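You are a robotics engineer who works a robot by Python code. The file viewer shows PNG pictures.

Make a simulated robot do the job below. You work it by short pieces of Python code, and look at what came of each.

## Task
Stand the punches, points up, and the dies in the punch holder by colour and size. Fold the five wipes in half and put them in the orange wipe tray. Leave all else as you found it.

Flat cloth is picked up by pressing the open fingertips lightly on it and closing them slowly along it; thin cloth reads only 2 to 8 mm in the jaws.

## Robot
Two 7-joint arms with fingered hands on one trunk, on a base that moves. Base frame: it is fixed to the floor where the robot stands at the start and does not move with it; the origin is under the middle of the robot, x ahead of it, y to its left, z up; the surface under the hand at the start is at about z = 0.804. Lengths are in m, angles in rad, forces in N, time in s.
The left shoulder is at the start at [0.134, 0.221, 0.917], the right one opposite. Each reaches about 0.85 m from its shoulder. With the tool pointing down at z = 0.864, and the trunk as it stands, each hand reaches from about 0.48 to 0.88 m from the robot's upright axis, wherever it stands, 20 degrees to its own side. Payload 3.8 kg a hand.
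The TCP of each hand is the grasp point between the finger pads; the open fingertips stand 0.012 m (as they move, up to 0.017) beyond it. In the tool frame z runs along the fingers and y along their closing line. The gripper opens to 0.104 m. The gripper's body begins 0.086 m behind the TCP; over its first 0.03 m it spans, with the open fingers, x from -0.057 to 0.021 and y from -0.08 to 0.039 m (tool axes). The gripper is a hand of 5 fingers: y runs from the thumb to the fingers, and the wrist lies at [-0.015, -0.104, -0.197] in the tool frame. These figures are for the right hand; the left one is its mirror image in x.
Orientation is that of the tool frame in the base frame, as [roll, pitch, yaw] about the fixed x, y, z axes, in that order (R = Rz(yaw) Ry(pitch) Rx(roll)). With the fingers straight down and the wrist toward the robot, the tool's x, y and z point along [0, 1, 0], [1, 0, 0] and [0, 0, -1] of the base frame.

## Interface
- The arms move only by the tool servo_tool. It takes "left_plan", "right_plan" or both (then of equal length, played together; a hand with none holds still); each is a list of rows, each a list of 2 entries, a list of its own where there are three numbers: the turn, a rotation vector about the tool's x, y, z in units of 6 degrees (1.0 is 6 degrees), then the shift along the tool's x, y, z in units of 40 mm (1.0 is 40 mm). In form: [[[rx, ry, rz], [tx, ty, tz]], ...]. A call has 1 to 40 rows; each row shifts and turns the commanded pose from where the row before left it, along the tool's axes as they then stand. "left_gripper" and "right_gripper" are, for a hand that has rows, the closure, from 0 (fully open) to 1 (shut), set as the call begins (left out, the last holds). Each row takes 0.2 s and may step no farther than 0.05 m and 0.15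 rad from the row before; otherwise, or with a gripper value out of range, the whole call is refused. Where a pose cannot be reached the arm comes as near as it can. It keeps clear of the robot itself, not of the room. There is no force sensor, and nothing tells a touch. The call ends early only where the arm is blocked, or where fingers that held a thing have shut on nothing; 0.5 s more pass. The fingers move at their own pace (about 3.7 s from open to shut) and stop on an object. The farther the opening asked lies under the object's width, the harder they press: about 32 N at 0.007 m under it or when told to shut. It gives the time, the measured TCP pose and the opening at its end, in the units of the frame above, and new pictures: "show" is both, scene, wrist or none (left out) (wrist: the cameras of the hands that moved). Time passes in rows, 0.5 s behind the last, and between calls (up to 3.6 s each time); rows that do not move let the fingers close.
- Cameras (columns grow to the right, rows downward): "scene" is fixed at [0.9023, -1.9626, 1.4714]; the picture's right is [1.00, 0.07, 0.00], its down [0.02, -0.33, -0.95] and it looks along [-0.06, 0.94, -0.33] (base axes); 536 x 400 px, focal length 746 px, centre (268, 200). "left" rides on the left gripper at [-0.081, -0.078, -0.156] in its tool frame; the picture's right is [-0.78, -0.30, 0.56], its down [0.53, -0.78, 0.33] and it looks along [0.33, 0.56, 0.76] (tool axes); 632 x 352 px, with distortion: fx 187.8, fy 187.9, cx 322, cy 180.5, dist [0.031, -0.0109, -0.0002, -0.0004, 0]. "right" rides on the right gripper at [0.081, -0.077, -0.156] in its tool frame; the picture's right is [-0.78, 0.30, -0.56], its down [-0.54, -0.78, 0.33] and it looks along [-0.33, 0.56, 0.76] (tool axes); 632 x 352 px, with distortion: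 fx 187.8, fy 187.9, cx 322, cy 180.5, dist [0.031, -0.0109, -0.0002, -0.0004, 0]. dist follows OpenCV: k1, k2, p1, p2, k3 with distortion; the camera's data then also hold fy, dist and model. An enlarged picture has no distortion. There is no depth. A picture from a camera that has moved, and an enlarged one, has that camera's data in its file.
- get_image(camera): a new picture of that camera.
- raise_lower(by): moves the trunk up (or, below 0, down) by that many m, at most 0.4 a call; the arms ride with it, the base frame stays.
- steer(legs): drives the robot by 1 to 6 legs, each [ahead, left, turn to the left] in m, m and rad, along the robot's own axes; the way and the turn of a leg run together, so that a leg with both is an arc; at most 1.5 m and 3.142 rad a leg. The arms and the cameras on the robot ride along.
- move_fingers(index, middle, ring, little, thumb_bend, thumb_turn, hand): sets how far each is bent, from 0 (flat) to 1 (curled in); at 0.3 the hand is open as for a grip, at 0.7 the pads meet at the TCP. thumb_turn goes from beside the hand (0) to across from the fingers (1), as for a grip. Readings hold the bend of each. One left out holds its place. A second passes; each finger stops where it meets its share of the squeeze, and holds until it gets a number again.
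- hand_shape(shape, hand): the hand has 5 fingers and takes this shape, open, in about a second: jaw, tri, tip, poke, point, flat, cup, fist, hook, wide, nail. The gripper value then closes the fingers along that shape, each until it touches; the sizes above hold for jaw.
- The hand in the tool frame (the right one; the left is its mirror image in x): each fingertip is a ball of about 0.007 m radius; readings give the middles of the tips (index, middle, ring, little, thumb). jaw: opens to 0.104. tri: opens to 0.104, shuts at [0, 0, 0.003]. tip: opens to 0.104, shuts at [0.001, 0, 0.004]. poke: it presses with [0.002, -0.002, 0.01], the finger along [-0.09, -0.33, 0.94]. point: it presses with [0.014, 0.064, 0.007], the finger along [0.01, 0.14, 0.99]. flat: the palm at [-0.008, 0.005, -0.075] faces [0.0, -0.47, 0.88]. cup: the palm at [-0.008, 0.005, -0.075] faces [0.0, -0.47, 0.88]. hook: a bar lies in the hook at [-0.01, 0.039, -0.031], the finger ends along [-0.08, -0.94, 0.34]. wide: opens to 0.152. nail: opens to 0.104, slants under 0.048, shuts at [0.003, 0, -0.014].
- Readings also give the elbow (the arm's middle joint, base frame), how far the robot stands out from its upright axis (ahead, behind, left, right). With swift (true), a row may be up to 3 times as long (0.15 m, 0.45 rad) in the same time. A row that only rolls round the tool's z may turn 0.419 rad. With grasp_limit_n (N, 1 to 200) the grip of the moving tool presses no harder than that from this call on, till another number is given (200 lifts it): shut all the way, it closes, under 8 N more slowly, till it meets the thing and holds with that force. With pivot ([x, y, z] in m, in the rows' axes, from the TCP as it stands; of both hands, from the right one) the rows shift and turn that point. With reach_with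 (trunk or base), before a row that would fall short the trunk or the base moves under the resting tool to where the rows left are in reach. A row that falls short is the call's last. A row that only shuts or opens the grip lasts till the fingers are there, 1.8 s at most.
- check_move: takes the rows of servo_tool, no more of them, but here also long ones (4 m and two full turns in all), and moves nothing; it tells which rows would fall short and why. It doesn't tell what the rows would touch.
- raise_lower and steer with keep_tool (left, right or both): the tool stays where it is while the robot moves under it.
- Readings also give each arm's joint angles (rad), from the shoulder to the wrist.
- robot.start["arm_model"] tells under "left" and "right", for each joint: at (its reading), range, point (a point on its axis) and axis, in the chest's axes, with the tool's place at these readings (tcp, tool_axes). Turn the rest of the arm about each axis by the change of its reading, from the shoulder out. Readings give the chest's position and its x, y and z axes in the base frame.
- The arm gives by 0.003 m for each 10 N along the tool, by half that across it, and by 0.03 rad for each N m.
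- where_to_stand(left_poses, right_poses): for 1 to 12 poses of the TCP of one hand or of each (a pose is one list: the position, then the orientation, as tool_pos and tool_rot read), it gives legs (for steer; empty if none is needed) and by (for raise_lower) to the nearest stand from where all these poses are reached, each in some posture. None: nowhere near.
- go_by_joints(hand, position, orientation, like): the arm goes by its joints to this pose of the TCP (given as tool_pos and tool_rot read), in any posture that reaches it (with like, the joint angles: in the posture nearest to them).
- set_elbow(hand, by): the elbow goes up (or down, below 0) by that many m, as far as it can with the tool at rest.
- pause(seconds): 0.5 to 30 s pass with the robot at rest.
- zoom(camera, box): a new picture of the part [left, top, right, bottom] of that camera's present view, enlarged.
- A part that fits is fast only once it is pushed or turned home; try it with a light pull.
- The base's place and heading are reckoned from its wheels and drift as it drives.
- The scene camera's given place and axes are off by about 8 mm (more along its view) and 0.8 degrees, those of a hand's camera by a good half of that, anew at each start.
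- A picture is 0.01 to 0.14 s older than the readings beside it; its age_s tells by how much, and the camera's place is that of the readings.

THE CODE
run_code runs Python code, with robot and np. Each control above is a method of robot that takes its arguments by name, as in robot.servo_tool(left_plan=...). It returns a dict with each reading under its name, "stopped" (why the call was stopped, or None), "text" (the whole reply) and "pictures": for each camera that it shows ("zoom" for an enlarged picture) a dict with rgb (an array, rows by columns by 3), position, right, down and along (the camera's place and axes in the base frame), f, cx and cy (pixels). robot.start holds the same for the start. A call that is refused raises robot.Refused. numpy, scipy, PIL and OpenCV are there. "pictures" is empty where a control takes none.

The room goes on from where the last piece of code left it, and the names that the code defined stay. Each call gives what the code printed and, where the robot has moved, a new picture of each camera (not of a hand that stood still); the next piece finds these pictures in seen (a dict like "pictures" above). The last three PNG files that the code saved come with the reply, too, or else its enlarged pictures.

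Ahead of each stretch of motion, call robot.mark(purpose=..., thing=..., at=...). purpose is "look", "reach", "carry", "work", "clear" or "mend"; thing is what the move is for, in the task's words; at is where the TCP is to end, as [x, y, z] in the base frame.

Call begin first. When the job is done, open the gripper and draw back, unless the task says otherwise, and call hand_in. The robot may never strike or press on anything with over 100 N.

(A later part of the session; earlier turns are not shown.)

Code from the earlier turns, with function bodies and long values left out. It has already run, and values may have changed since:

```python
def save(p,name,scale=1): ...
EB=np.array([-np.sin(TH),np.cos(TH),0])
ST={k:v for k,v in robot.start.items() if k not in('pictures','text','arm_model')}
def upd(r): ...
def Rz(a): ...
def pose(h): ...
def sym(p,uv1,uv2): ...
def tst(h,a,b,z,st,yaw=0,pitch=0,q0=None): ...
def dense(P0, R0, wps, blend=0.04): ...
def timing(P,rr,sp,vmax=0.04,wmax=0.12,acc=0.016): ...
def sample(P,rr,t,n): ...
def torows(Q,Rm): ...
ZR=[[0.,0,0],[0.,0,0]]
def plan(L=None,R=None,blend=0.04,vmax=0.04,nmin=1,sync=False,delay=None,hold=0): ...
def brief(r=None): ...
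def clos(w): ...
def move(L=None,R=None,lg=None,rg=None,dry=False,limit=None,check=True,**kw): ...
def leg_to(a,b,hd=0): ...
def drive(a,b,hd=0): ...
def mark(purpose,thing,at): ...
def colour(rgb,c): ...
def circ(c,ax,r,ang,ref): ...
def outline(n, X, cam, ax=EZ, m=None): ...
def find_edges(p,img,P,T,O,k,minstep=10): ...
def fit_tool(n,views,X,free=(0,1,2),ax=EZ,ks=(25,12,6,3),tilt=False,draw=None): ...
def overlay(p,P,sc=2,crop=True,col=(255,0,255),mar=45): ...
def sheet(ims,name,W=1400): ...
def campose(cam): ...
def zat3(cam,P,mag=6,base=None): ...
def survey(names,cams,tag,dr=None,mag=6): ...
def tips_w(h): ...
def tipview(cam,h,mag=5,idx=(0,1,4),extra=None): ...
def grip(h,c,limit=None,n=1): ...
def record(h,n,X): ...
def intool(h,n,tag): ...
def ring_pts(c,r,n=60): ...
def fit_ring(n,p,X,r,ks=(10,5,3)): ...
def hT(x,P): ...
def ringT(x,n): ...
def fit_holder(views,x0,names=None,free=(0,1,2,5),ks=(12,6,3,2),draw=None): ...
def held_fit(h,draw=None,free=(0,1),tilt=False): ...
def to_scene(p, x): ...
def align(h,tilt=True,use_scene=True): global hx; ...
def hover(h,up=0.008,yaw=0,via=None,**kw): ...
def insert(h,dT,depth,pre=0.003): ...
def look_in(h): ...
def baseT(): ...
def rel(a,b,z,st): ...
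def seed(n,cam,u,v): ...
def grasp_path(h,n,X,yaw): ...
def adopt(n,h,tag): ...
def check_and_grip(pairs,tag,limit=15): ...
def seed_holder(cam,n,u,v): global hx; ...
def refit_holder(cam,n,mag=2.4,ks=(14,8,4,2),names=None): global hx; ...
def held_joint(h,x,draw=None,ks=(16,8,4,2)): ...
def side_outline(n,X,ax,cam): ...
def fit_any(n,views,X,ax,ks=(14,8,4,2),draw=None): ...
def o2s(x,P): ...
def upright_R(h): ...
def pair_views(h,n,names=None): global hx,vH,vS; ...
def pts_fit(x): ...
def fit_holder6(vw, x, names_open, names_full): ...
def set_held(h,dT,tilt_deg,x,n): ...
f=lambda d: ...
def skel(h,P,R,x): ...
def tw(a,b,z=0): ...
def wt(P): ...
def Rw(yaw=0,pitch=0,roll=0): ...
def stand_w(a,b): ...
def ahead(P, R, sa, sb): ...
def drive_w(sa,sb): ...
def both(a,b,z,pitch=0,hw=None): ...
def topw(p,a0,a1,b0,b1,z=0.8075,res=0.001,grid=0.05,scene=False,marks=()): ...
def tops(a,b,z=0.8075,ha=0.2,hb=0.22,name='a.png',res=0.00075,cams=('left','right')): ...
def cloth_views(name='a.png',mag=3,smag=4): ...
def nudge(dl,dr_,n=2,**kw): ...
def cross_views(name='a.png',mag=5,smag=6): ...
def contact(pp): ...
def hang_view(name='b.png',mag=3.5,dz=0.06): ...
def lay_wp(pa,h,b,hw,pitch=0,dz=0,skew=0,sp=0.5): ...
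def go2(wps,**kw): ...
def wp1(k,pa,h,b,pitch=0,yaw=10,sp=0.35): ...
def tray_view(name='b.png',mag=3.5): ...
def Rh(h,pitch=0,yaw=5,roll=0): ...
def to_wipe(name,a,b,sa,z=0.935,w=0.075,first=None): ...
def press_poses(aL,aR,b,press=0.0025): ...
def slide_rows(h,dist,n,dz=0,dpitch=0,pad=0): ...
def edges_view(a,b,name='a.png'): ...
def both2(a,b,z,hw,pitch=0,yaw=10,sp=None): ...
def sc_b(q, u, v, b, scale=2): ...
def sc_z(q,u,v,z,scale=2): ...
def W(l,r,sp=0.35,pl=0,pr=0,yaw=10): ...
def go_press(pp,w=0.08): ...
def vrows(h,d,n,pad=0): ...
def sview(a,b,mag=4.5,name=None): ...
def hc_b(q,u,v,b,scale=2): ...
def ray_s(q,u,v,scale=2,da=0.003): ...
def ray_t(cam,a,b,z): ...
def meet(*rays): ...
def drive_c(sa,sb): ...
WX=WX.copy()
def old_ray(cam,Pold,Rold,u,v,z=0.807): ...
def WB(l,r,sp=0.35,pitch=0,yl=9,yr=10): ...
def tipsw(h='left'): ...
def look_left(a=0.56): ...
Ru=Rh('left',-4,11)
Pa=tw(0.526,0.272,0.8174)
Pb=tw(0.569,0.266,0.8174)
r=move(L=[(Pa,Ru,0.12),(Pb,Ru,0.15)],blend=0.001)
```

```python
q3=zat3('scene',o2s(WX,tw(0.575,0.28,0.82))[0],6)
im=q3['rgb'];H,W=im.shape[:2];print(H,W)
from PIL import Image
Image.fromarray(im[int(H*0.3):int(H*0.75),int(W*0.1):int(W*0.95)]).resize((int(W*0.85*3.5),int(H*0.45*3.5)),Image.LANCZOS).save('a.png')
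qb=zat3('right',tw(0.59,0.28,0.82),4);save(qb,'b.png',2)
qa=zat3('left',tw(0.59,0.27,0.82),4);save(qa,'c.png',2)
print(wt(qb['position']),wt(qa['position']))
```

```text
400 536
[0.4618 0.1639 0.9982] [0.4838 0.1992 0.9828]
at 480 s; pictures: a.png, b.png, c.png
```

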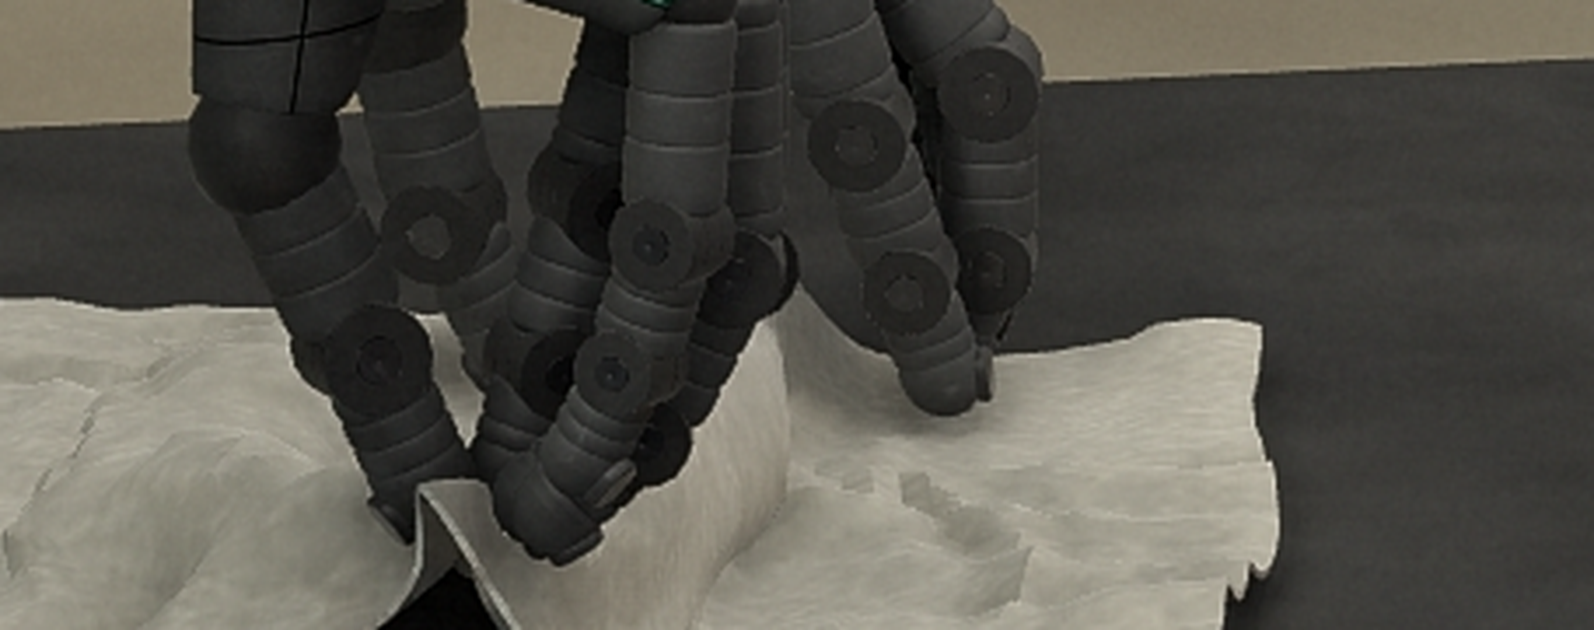

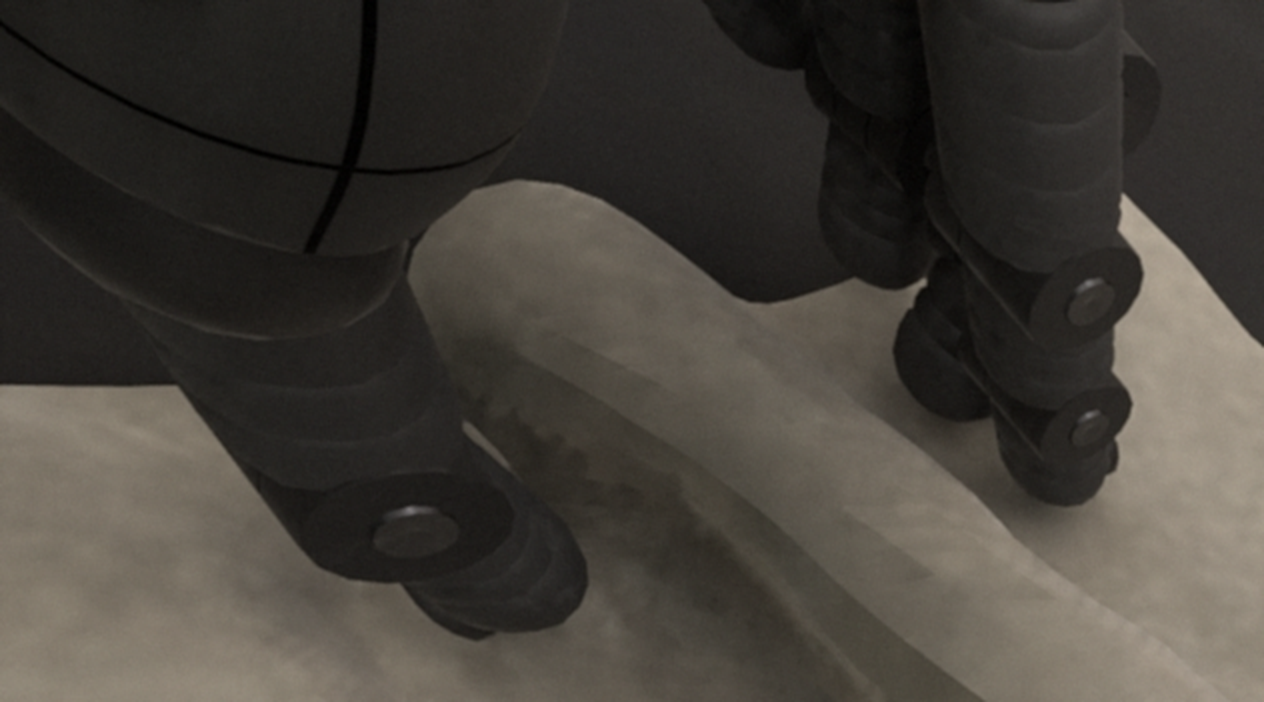

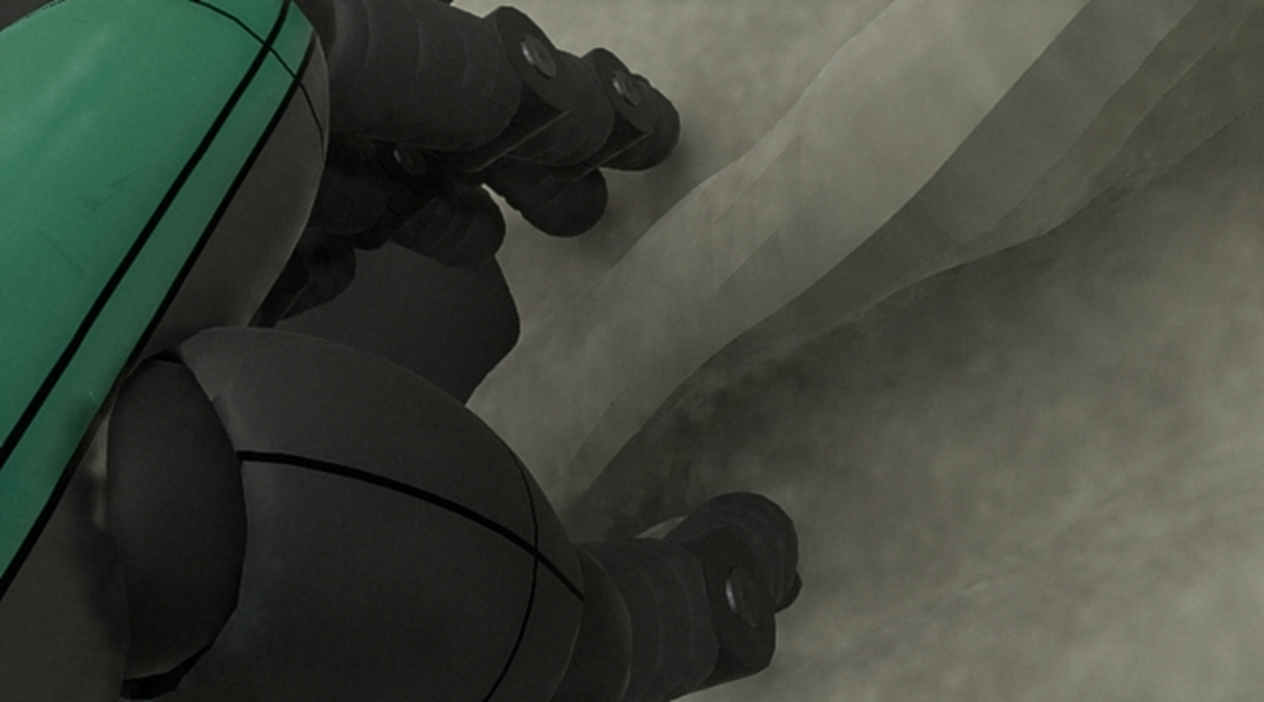

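```python
Rl=Rh('left',-0.5,11)
Pg=tw(0.5675,0.267,0.8128)
mark('reach','white wipe',Pg)
r=move(L=[(Pg+[0,0,0.0008],Rl,0.15)],limit=20)
print('off aim',((wt(pose('left')[0])-wt(Pg))*1000).round(1),tipsw(),ST['left_bend'])
r=upd(robot.move_fingers(index=0.72,middle=0.72,ring=0.7,little=0.7,hand='left'));brief(r)
print('off aim',((wt(pose('left')[0])-wt(Pg))*1000).round(1),tipsw(),ST['left_bend'],ST['left_fingertips'])
look_left(0.58)
```

```text
4 rows t=481.1
 left T[0.606  0.2173 0.8147] rot[ -0.2   0.4 -14.2] w=0.0533 q=[ 2.19  0.86 -1.45  2.04  1.23 -1.39  1.02]
 right T[0.5717 0.0384 0.8515] rot[ 0.1 -0.8  0.4] w=0.0000 q=[ 2.28  0.8  -1.42  2.08 -1.88  1.54 -1.94]
 base T[0.0148 0.1543] hd -3.35
off aim [-0.5 -0.9  1.9] [[0.6229, 0.2486, 0.812], [0.6246, 0.2657, 0.8102], [0.6298, 0.2829, 0.8148], [0.6309, 0.2974, 0.8315], [0.5573, 0.2682, 0.8114]] [0.31, 0.32, 0.3, 0.32, 0.68, 1.0]
t=482.4
 left T[0.6086 0.2165 0.8161] rot[ -0.5  -0.  -14.2] w=0.0281 q=[ 2.19  0.86 -1.45  2.03  1.23 -1.38  1.02]
 right T[0.5722 0.0382 0.8512] rot[ 0.1 -0.7  0.3] w=0.0000 q=[ 2.28  0.8  -1.42  2.08 -1.88  1.54 -1.94]
 base T[0.0148 0.1543] hd -3.35
off aim [ 2.2 -1.5  3.3] [[0.5979, 0.2515, 0.8081], [0.6054, 0.2715, 0.8113], [0.5955, 0.2903, 0.813], [0.5996, 0.3085, 0.825], [0.5588, 0.2674, 0.8133]] [0.46, 0.49, 0.59, 0.57, 0.68, 1.0] [[-0.0082, 0.0304, 0.0081], [0.0128, 0.0339, 0.0047], [0.0294, 0.0206, 0.0029], [0.0479, 0.0211, -0.0093], [-0.0002, -0.011, 0.0028]]
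at 484 s; pictures: scene, left, a.png, b.png, c.png
```

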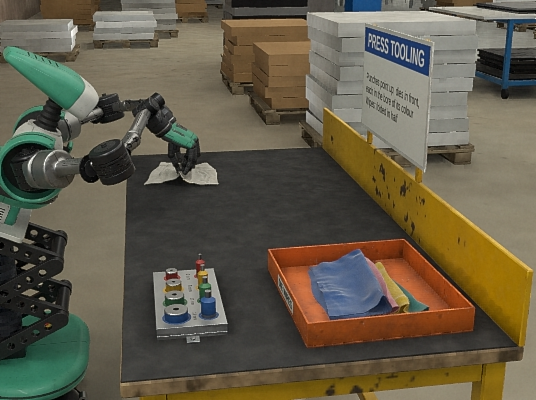

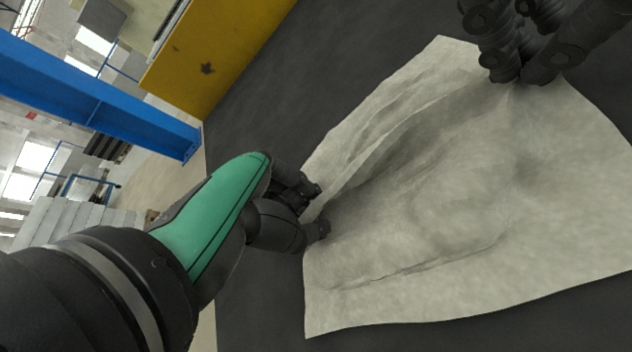

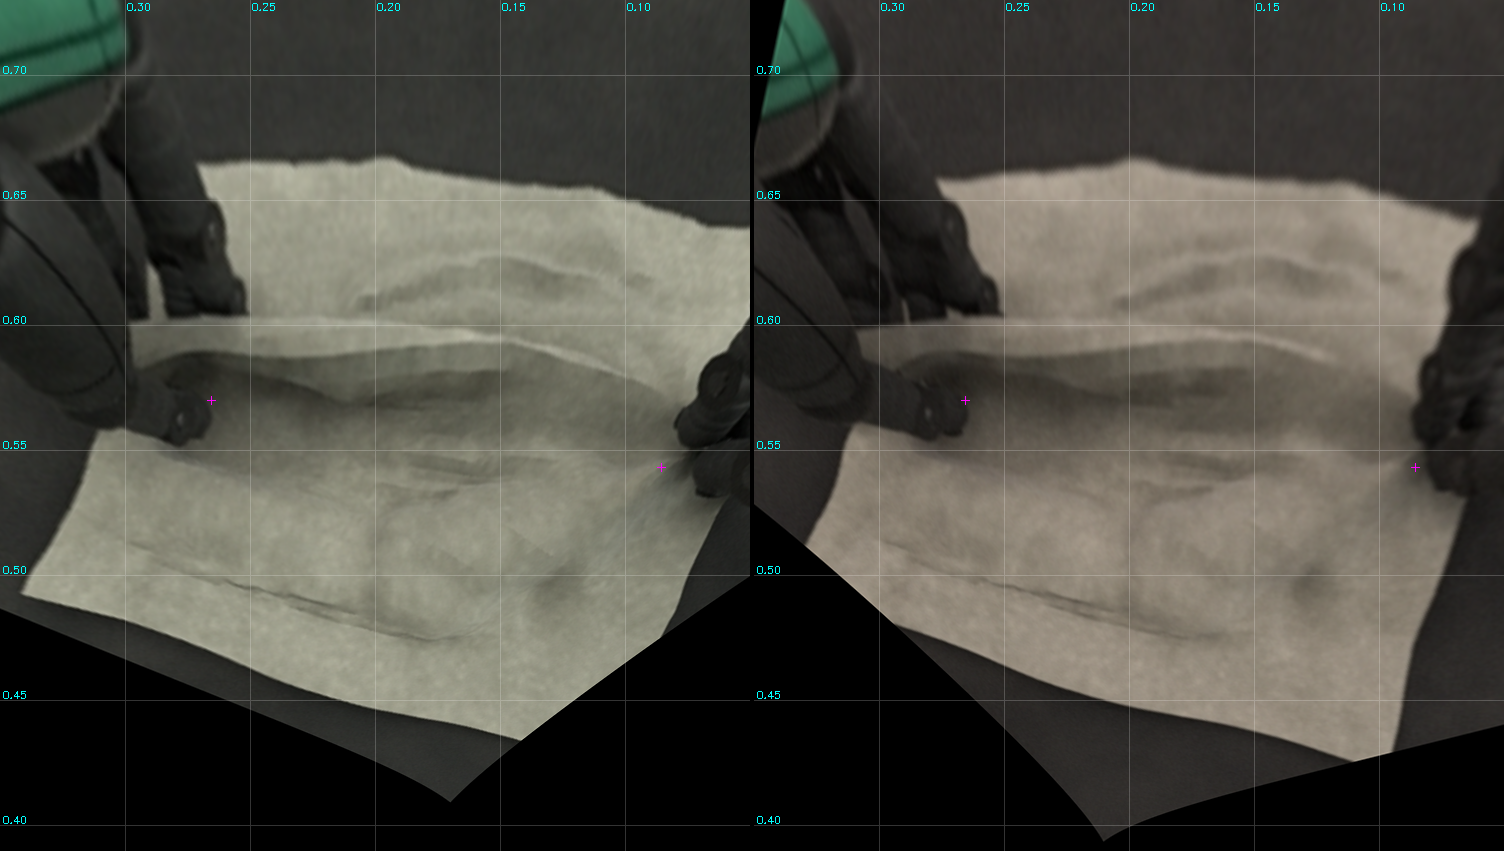

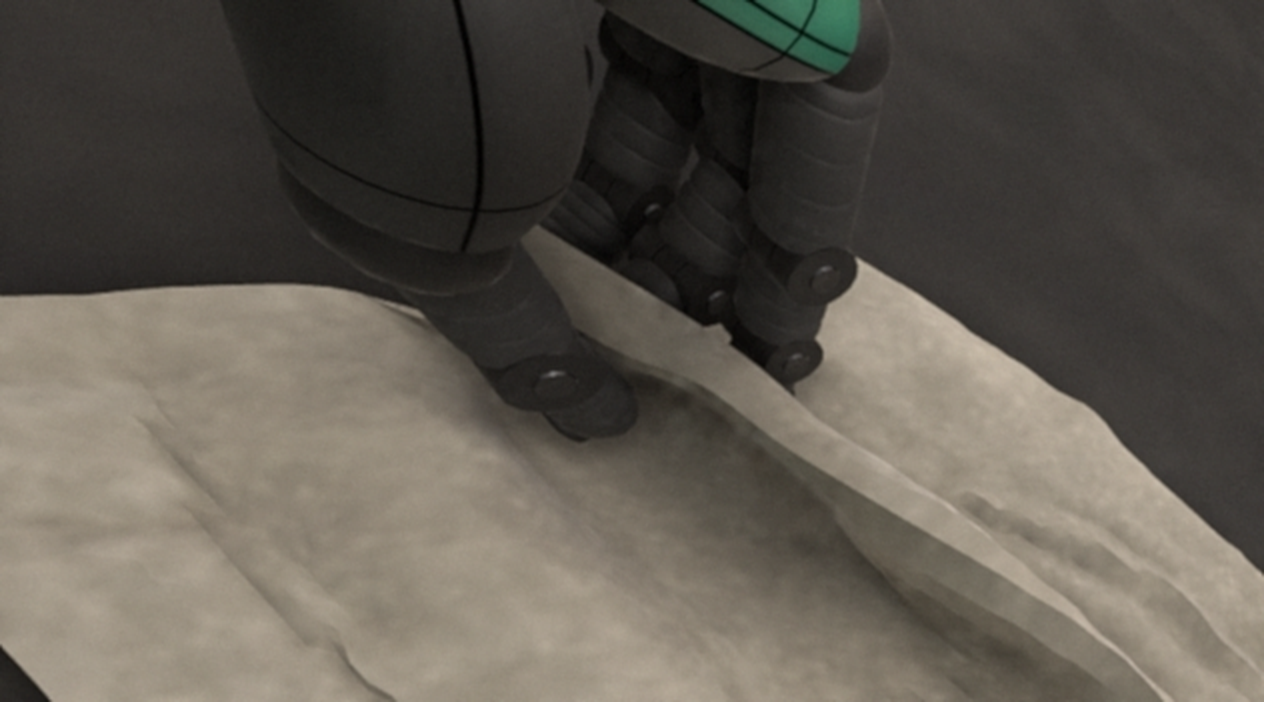

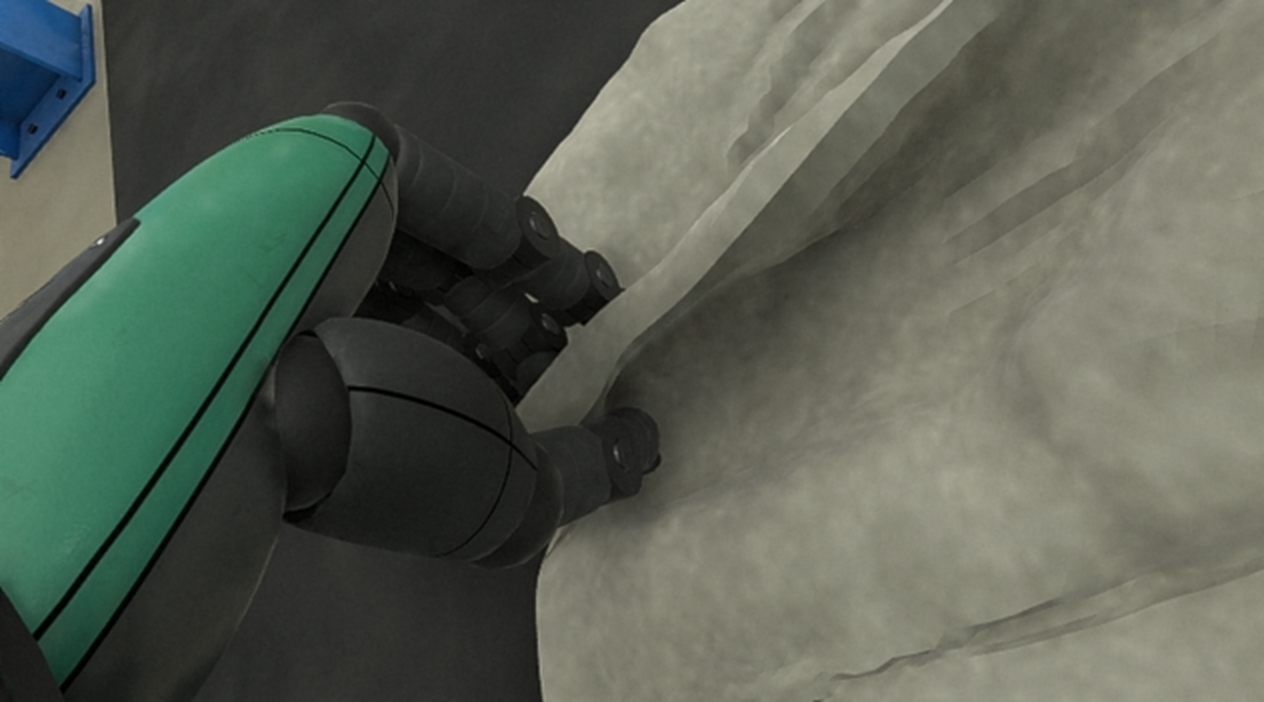

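```python
r=upd(robot.pause(seconds=0.5));brief(r)
print('off aim',((wt(pose('left')[0])-wt(Pg))*1000).round(1),tipsw(),ST['left_bend'],ST['left_fingertips'])
look_left(0.58)
```

```text
t=484.3
 left T[0.6083 0.2164 0.8165] rot[ -0.6   0.1 -14.2] w=0.0148 q=[ 2.19  0.86 -1.45  2.03  1.23 -1.38  1.02]
 right T[0.5722 0.0381 0.8513] rot[ 0.1 -0.8  0.4] w=0.0000 q=[ 2.28  0.8  -1.42  2.08 -1.88  1.54 -1.94]
 base T[0.0148 0.1543] hd -3.35
off aim [ 1.9 -1.7  3.7] [[0.5858, 0.2548, 0.8086], [0.5759, 0.2748, 0.8151], [0.5828, 0.2916, 0.8161], [0.5974, 0.3077, 0.8248], [0.5579, 0.2667, 0.8138]] [0.58, 0.72, 0.7, 0.59, 0.67, 1.0] [[-0.0071, 0.0181, 0.008], [0.0106, 0.0045, 0.0013], [0.0284, 0.0081, 0.0001], [0.0469, 0.0193, -0.0088], [-0.0008, -0.0116, 0.0027]]
at 484 s; pictures: scene, left, a.png, b.png, c.png
```

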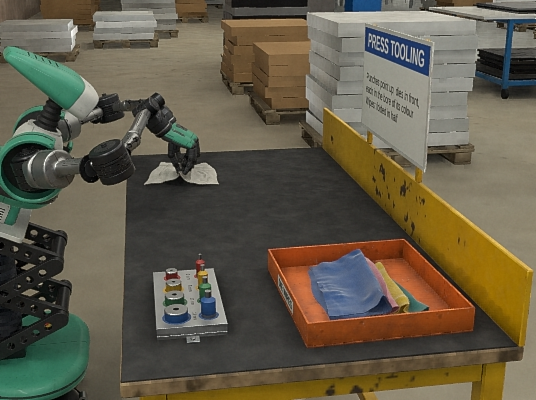

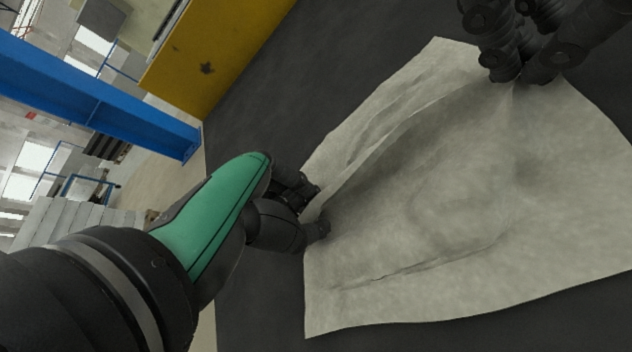

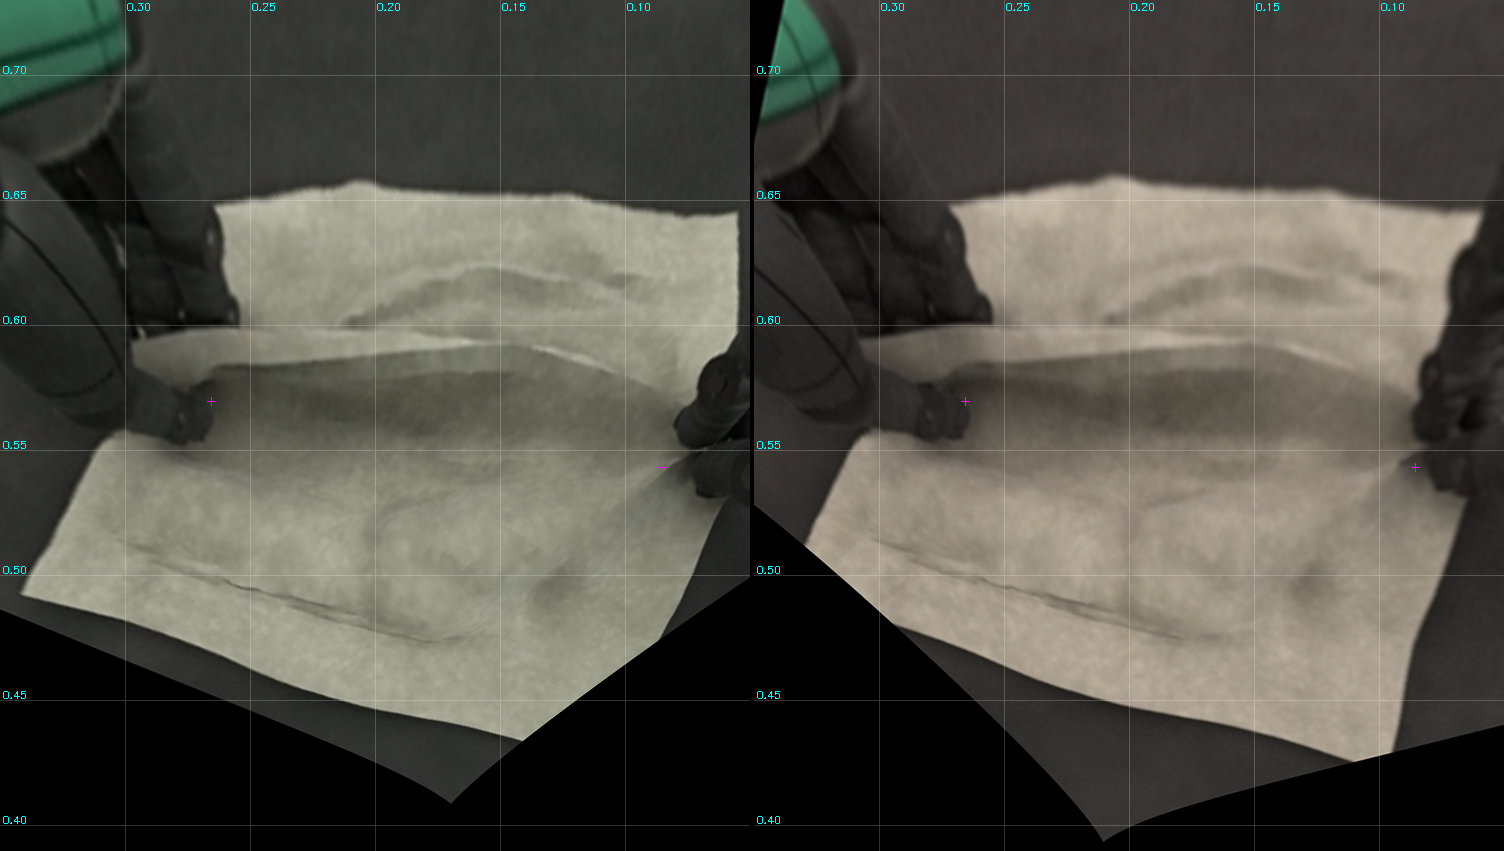

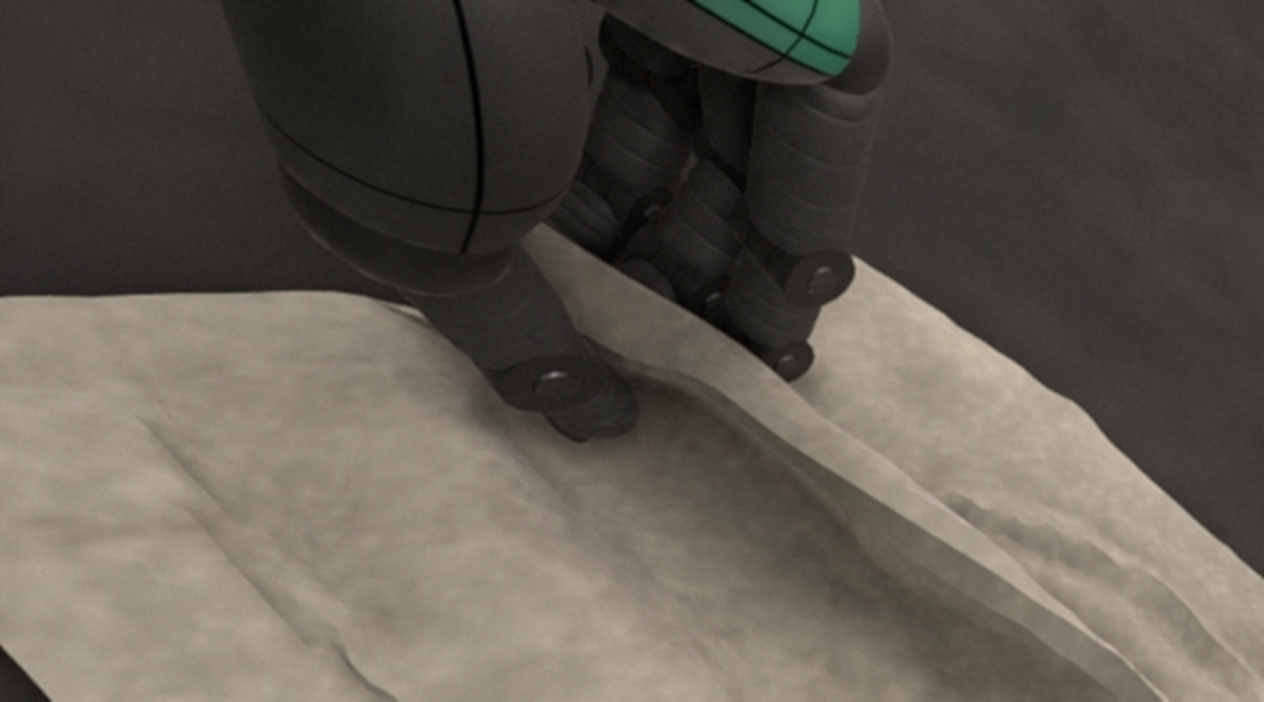

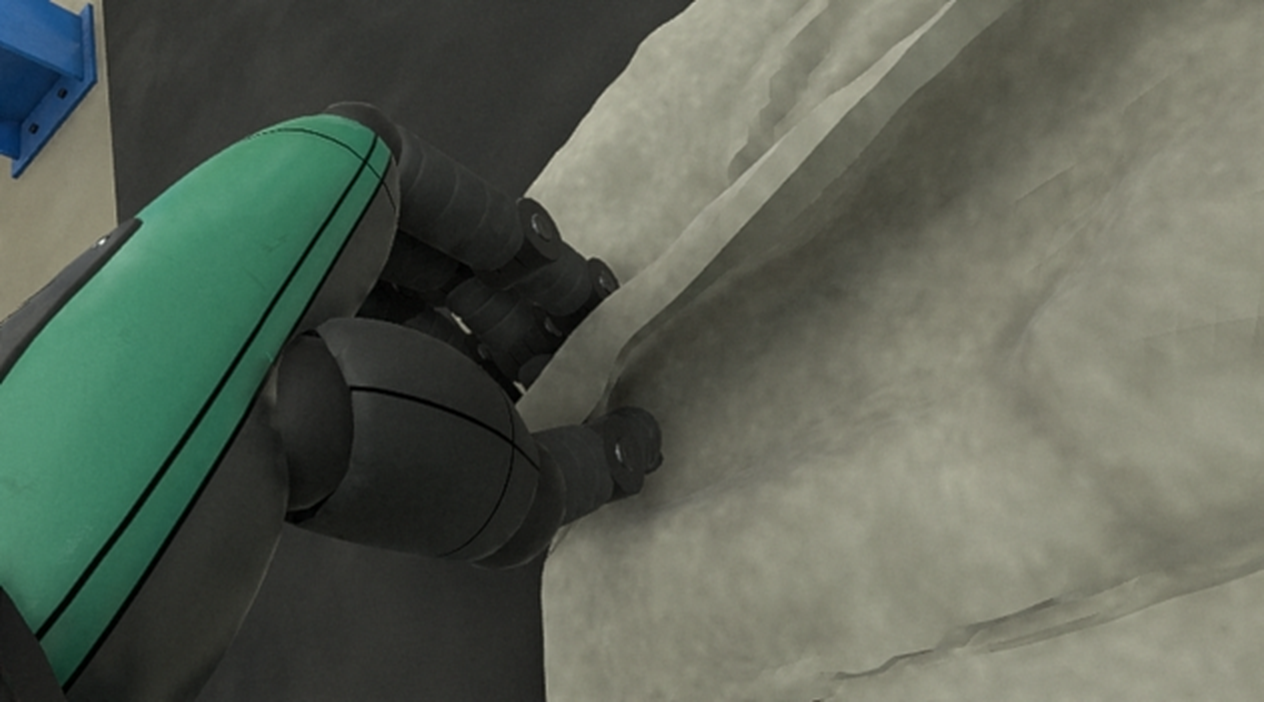

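```python
Rl=Rh('left',0.9,11)
P,R=pose('left')
# rows count from the commanded pose, which lies 3.7 mm under the reading
```

```text
at 484 s; pictures: none, as the robot has not moved
```

```python
def rel(h,d=(0,0,0),dp=0,n=2,pad=0):
    # shift (bench axes) and pitch (deg, + lifts the fingers) from the commanded pose
    R=pose(h)[1];D=tw(d[0],d[1],d[2])-tw(0,0,0)
    rv=R.T@(-np.radians(dp)*(Rz(WX[5])@EB))
    return [[list(map(float,np.degrees(rv)/6/n)),list(map(float,R.T@D/n/0.04))]]*n+[ZR]*pad
mark('mend','white wipe',pose('left')[0])
r=upd(robot.servo_tool(left_plan=rel('left',(0,0,-0.0008),1.6,3,14),left_gripper=0.0,grasp_limit_n=200));brief(r)
print(wt(pose('left')[0]),tipsw(),ST['left_bend'],ST['left_fingertips'])
look_left(0.57)
```

```text
t=488.0
 left T[0.6063 0.2173 0.8134] rot[ -0.2  -0.9 -14.2] w=0.1037 q=[ 2.19  0.86 -1.45  2.06  1.21 -1.38  1.04]
 right T[0.572  0.0383 0.8514] rot[ 0.1 -0.8  0.4] w=0.0000 q=[ 2.28  0.8  -1.42  2.08 -1.88  1.54 -1.94]
 base T[0.0148 0.1543] hd -3.35
[0.5673 0.2661 0.8134] [[0.6227, 0.2486, 0.8113], [0.6257, 0.2655, 0.8092], [0.6319, 0.281, 0.8134], [0.6312, 0.2972, 0.8336], [0.5088, 0.2777, 0.8103]] [0.3, 0.31, 0.3, 0.31, 0.29, 0.97] [[-0.0065, 0.0577, 0.003], [0.0107, 0.0573, 0.0051], [0.0271, 0.0605, 0.0009], [0.0428, 0.057, -0.0194], [0.0001, -0.0597, 0.0022]]
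at 488 s; pictures: scene, left, a.png, b.png, c.png
```

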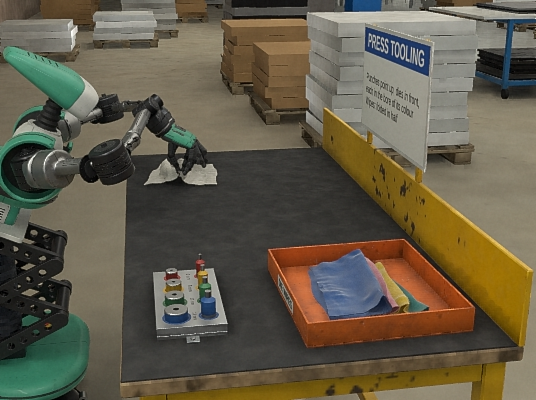

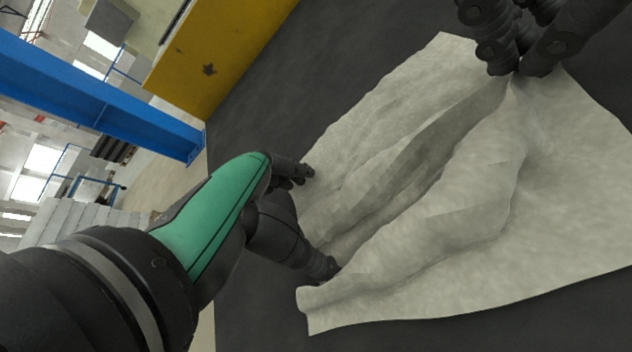

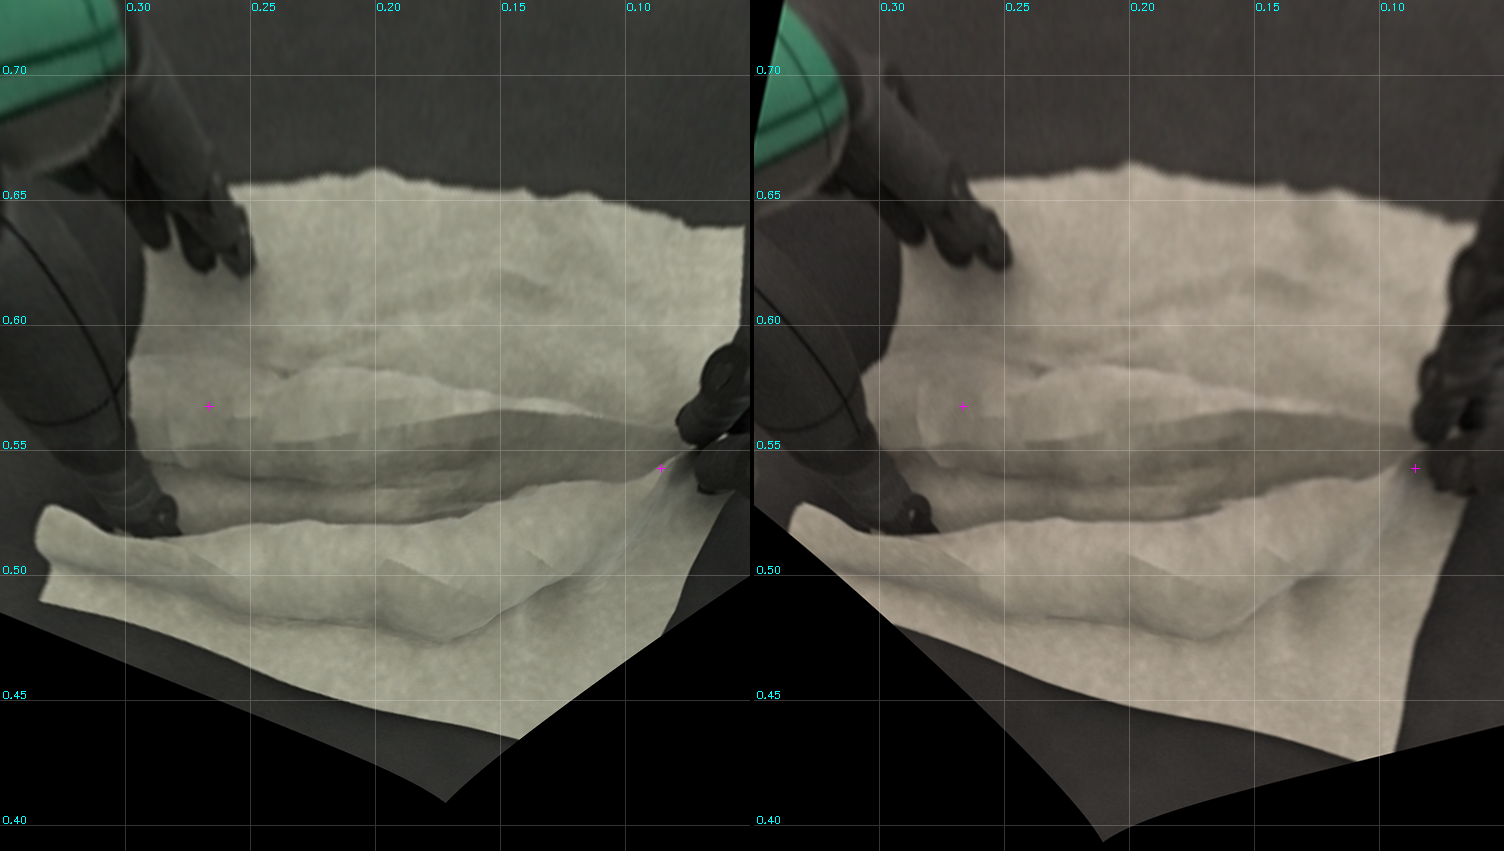

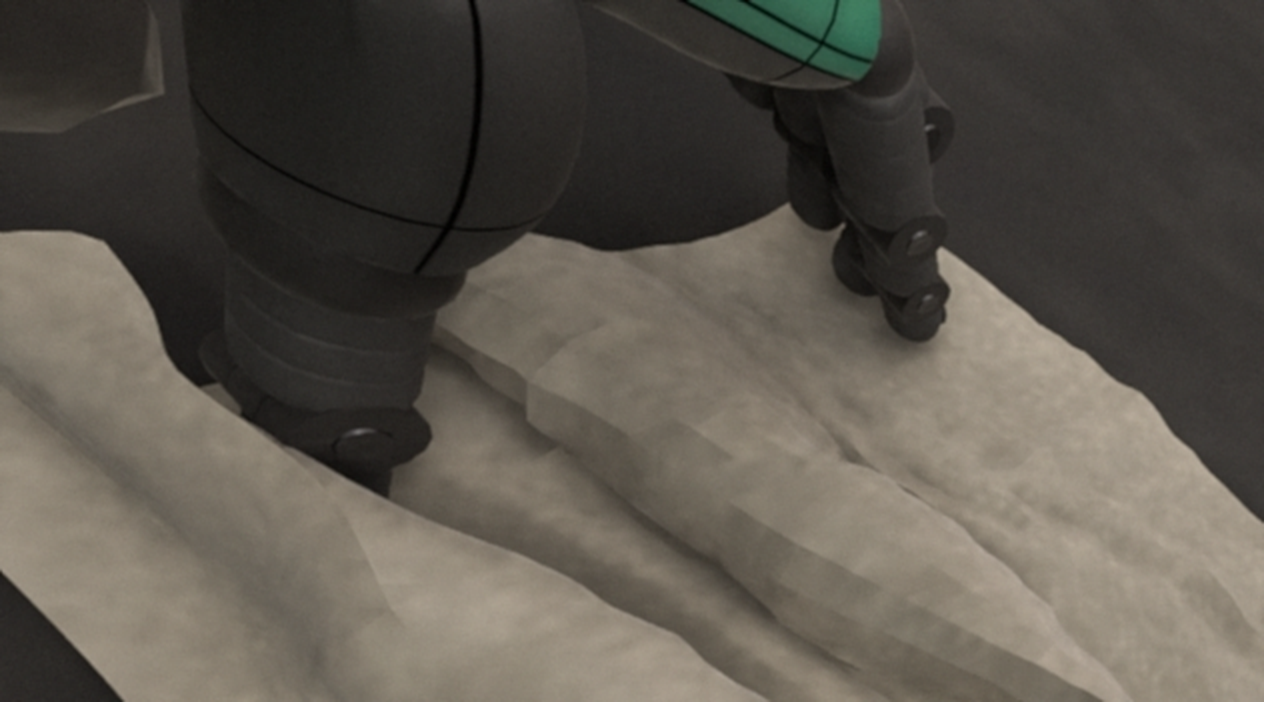

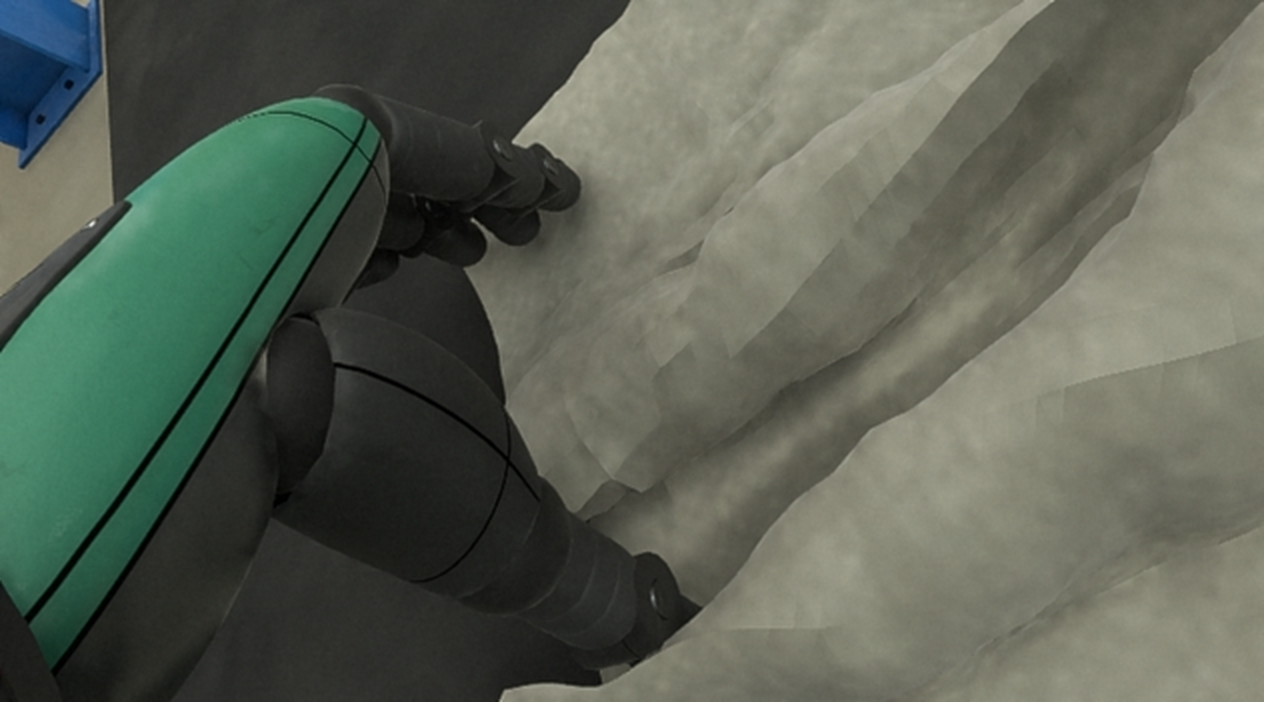

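```python
mark('mend','white wipe',tw(0.537,0.264,0.818))
rows=rel('left',(0,0,0.0040),5,3)+rel('left',(-0.030,-0.002,0),0,5)
r=upd(robot.servo_tool(left_plan=rows));brief(r)
print(wt(pose('left')[0]),tipsw(),ST['left_bend'],ST['left_fingertips'])
look_left(0.55)
```

```text
t=490.1
 left T[0.5778 0.2175 0.8155] rot[  0.2  -5.3 -14.2] w=0.0958 q=[ 2.18  0.92 -1.44  2.22  1.13 -1.41  1.14]
 right T[0.572  0.0386 0.8511] rot[ 0.1 -0.7  0.4] w=0.0000 q=[ 2.28  0.8  -1.42  2.08 -1.88  1.54 -1.94]
 base T[0.0148 0.1543] hd -3.35
[0.5389 0.2647 0.8155] [[0.5943, 0.2472, 0.8176], [0.5989, 0.2638, 0.817], [0.6032, 0.2804, 0.8208], [0.6011, 0.2958, 0.8406], [0.4804, 0.2759, 0.8102]] [0.3, 0.3, 0.3, 0.31, 0.38, 1.0] [[-0.0065, 0.0577, 0.003], [0.0106, 0.0589, 0.004], [0.0278, 0.0603, 0.0006], [0.0428, 0.057, -0.0194], [-0.0004, -0.0598, -0.0001]]
at 491 s; pictures: scene, left, a.png, b.png, c.png
```

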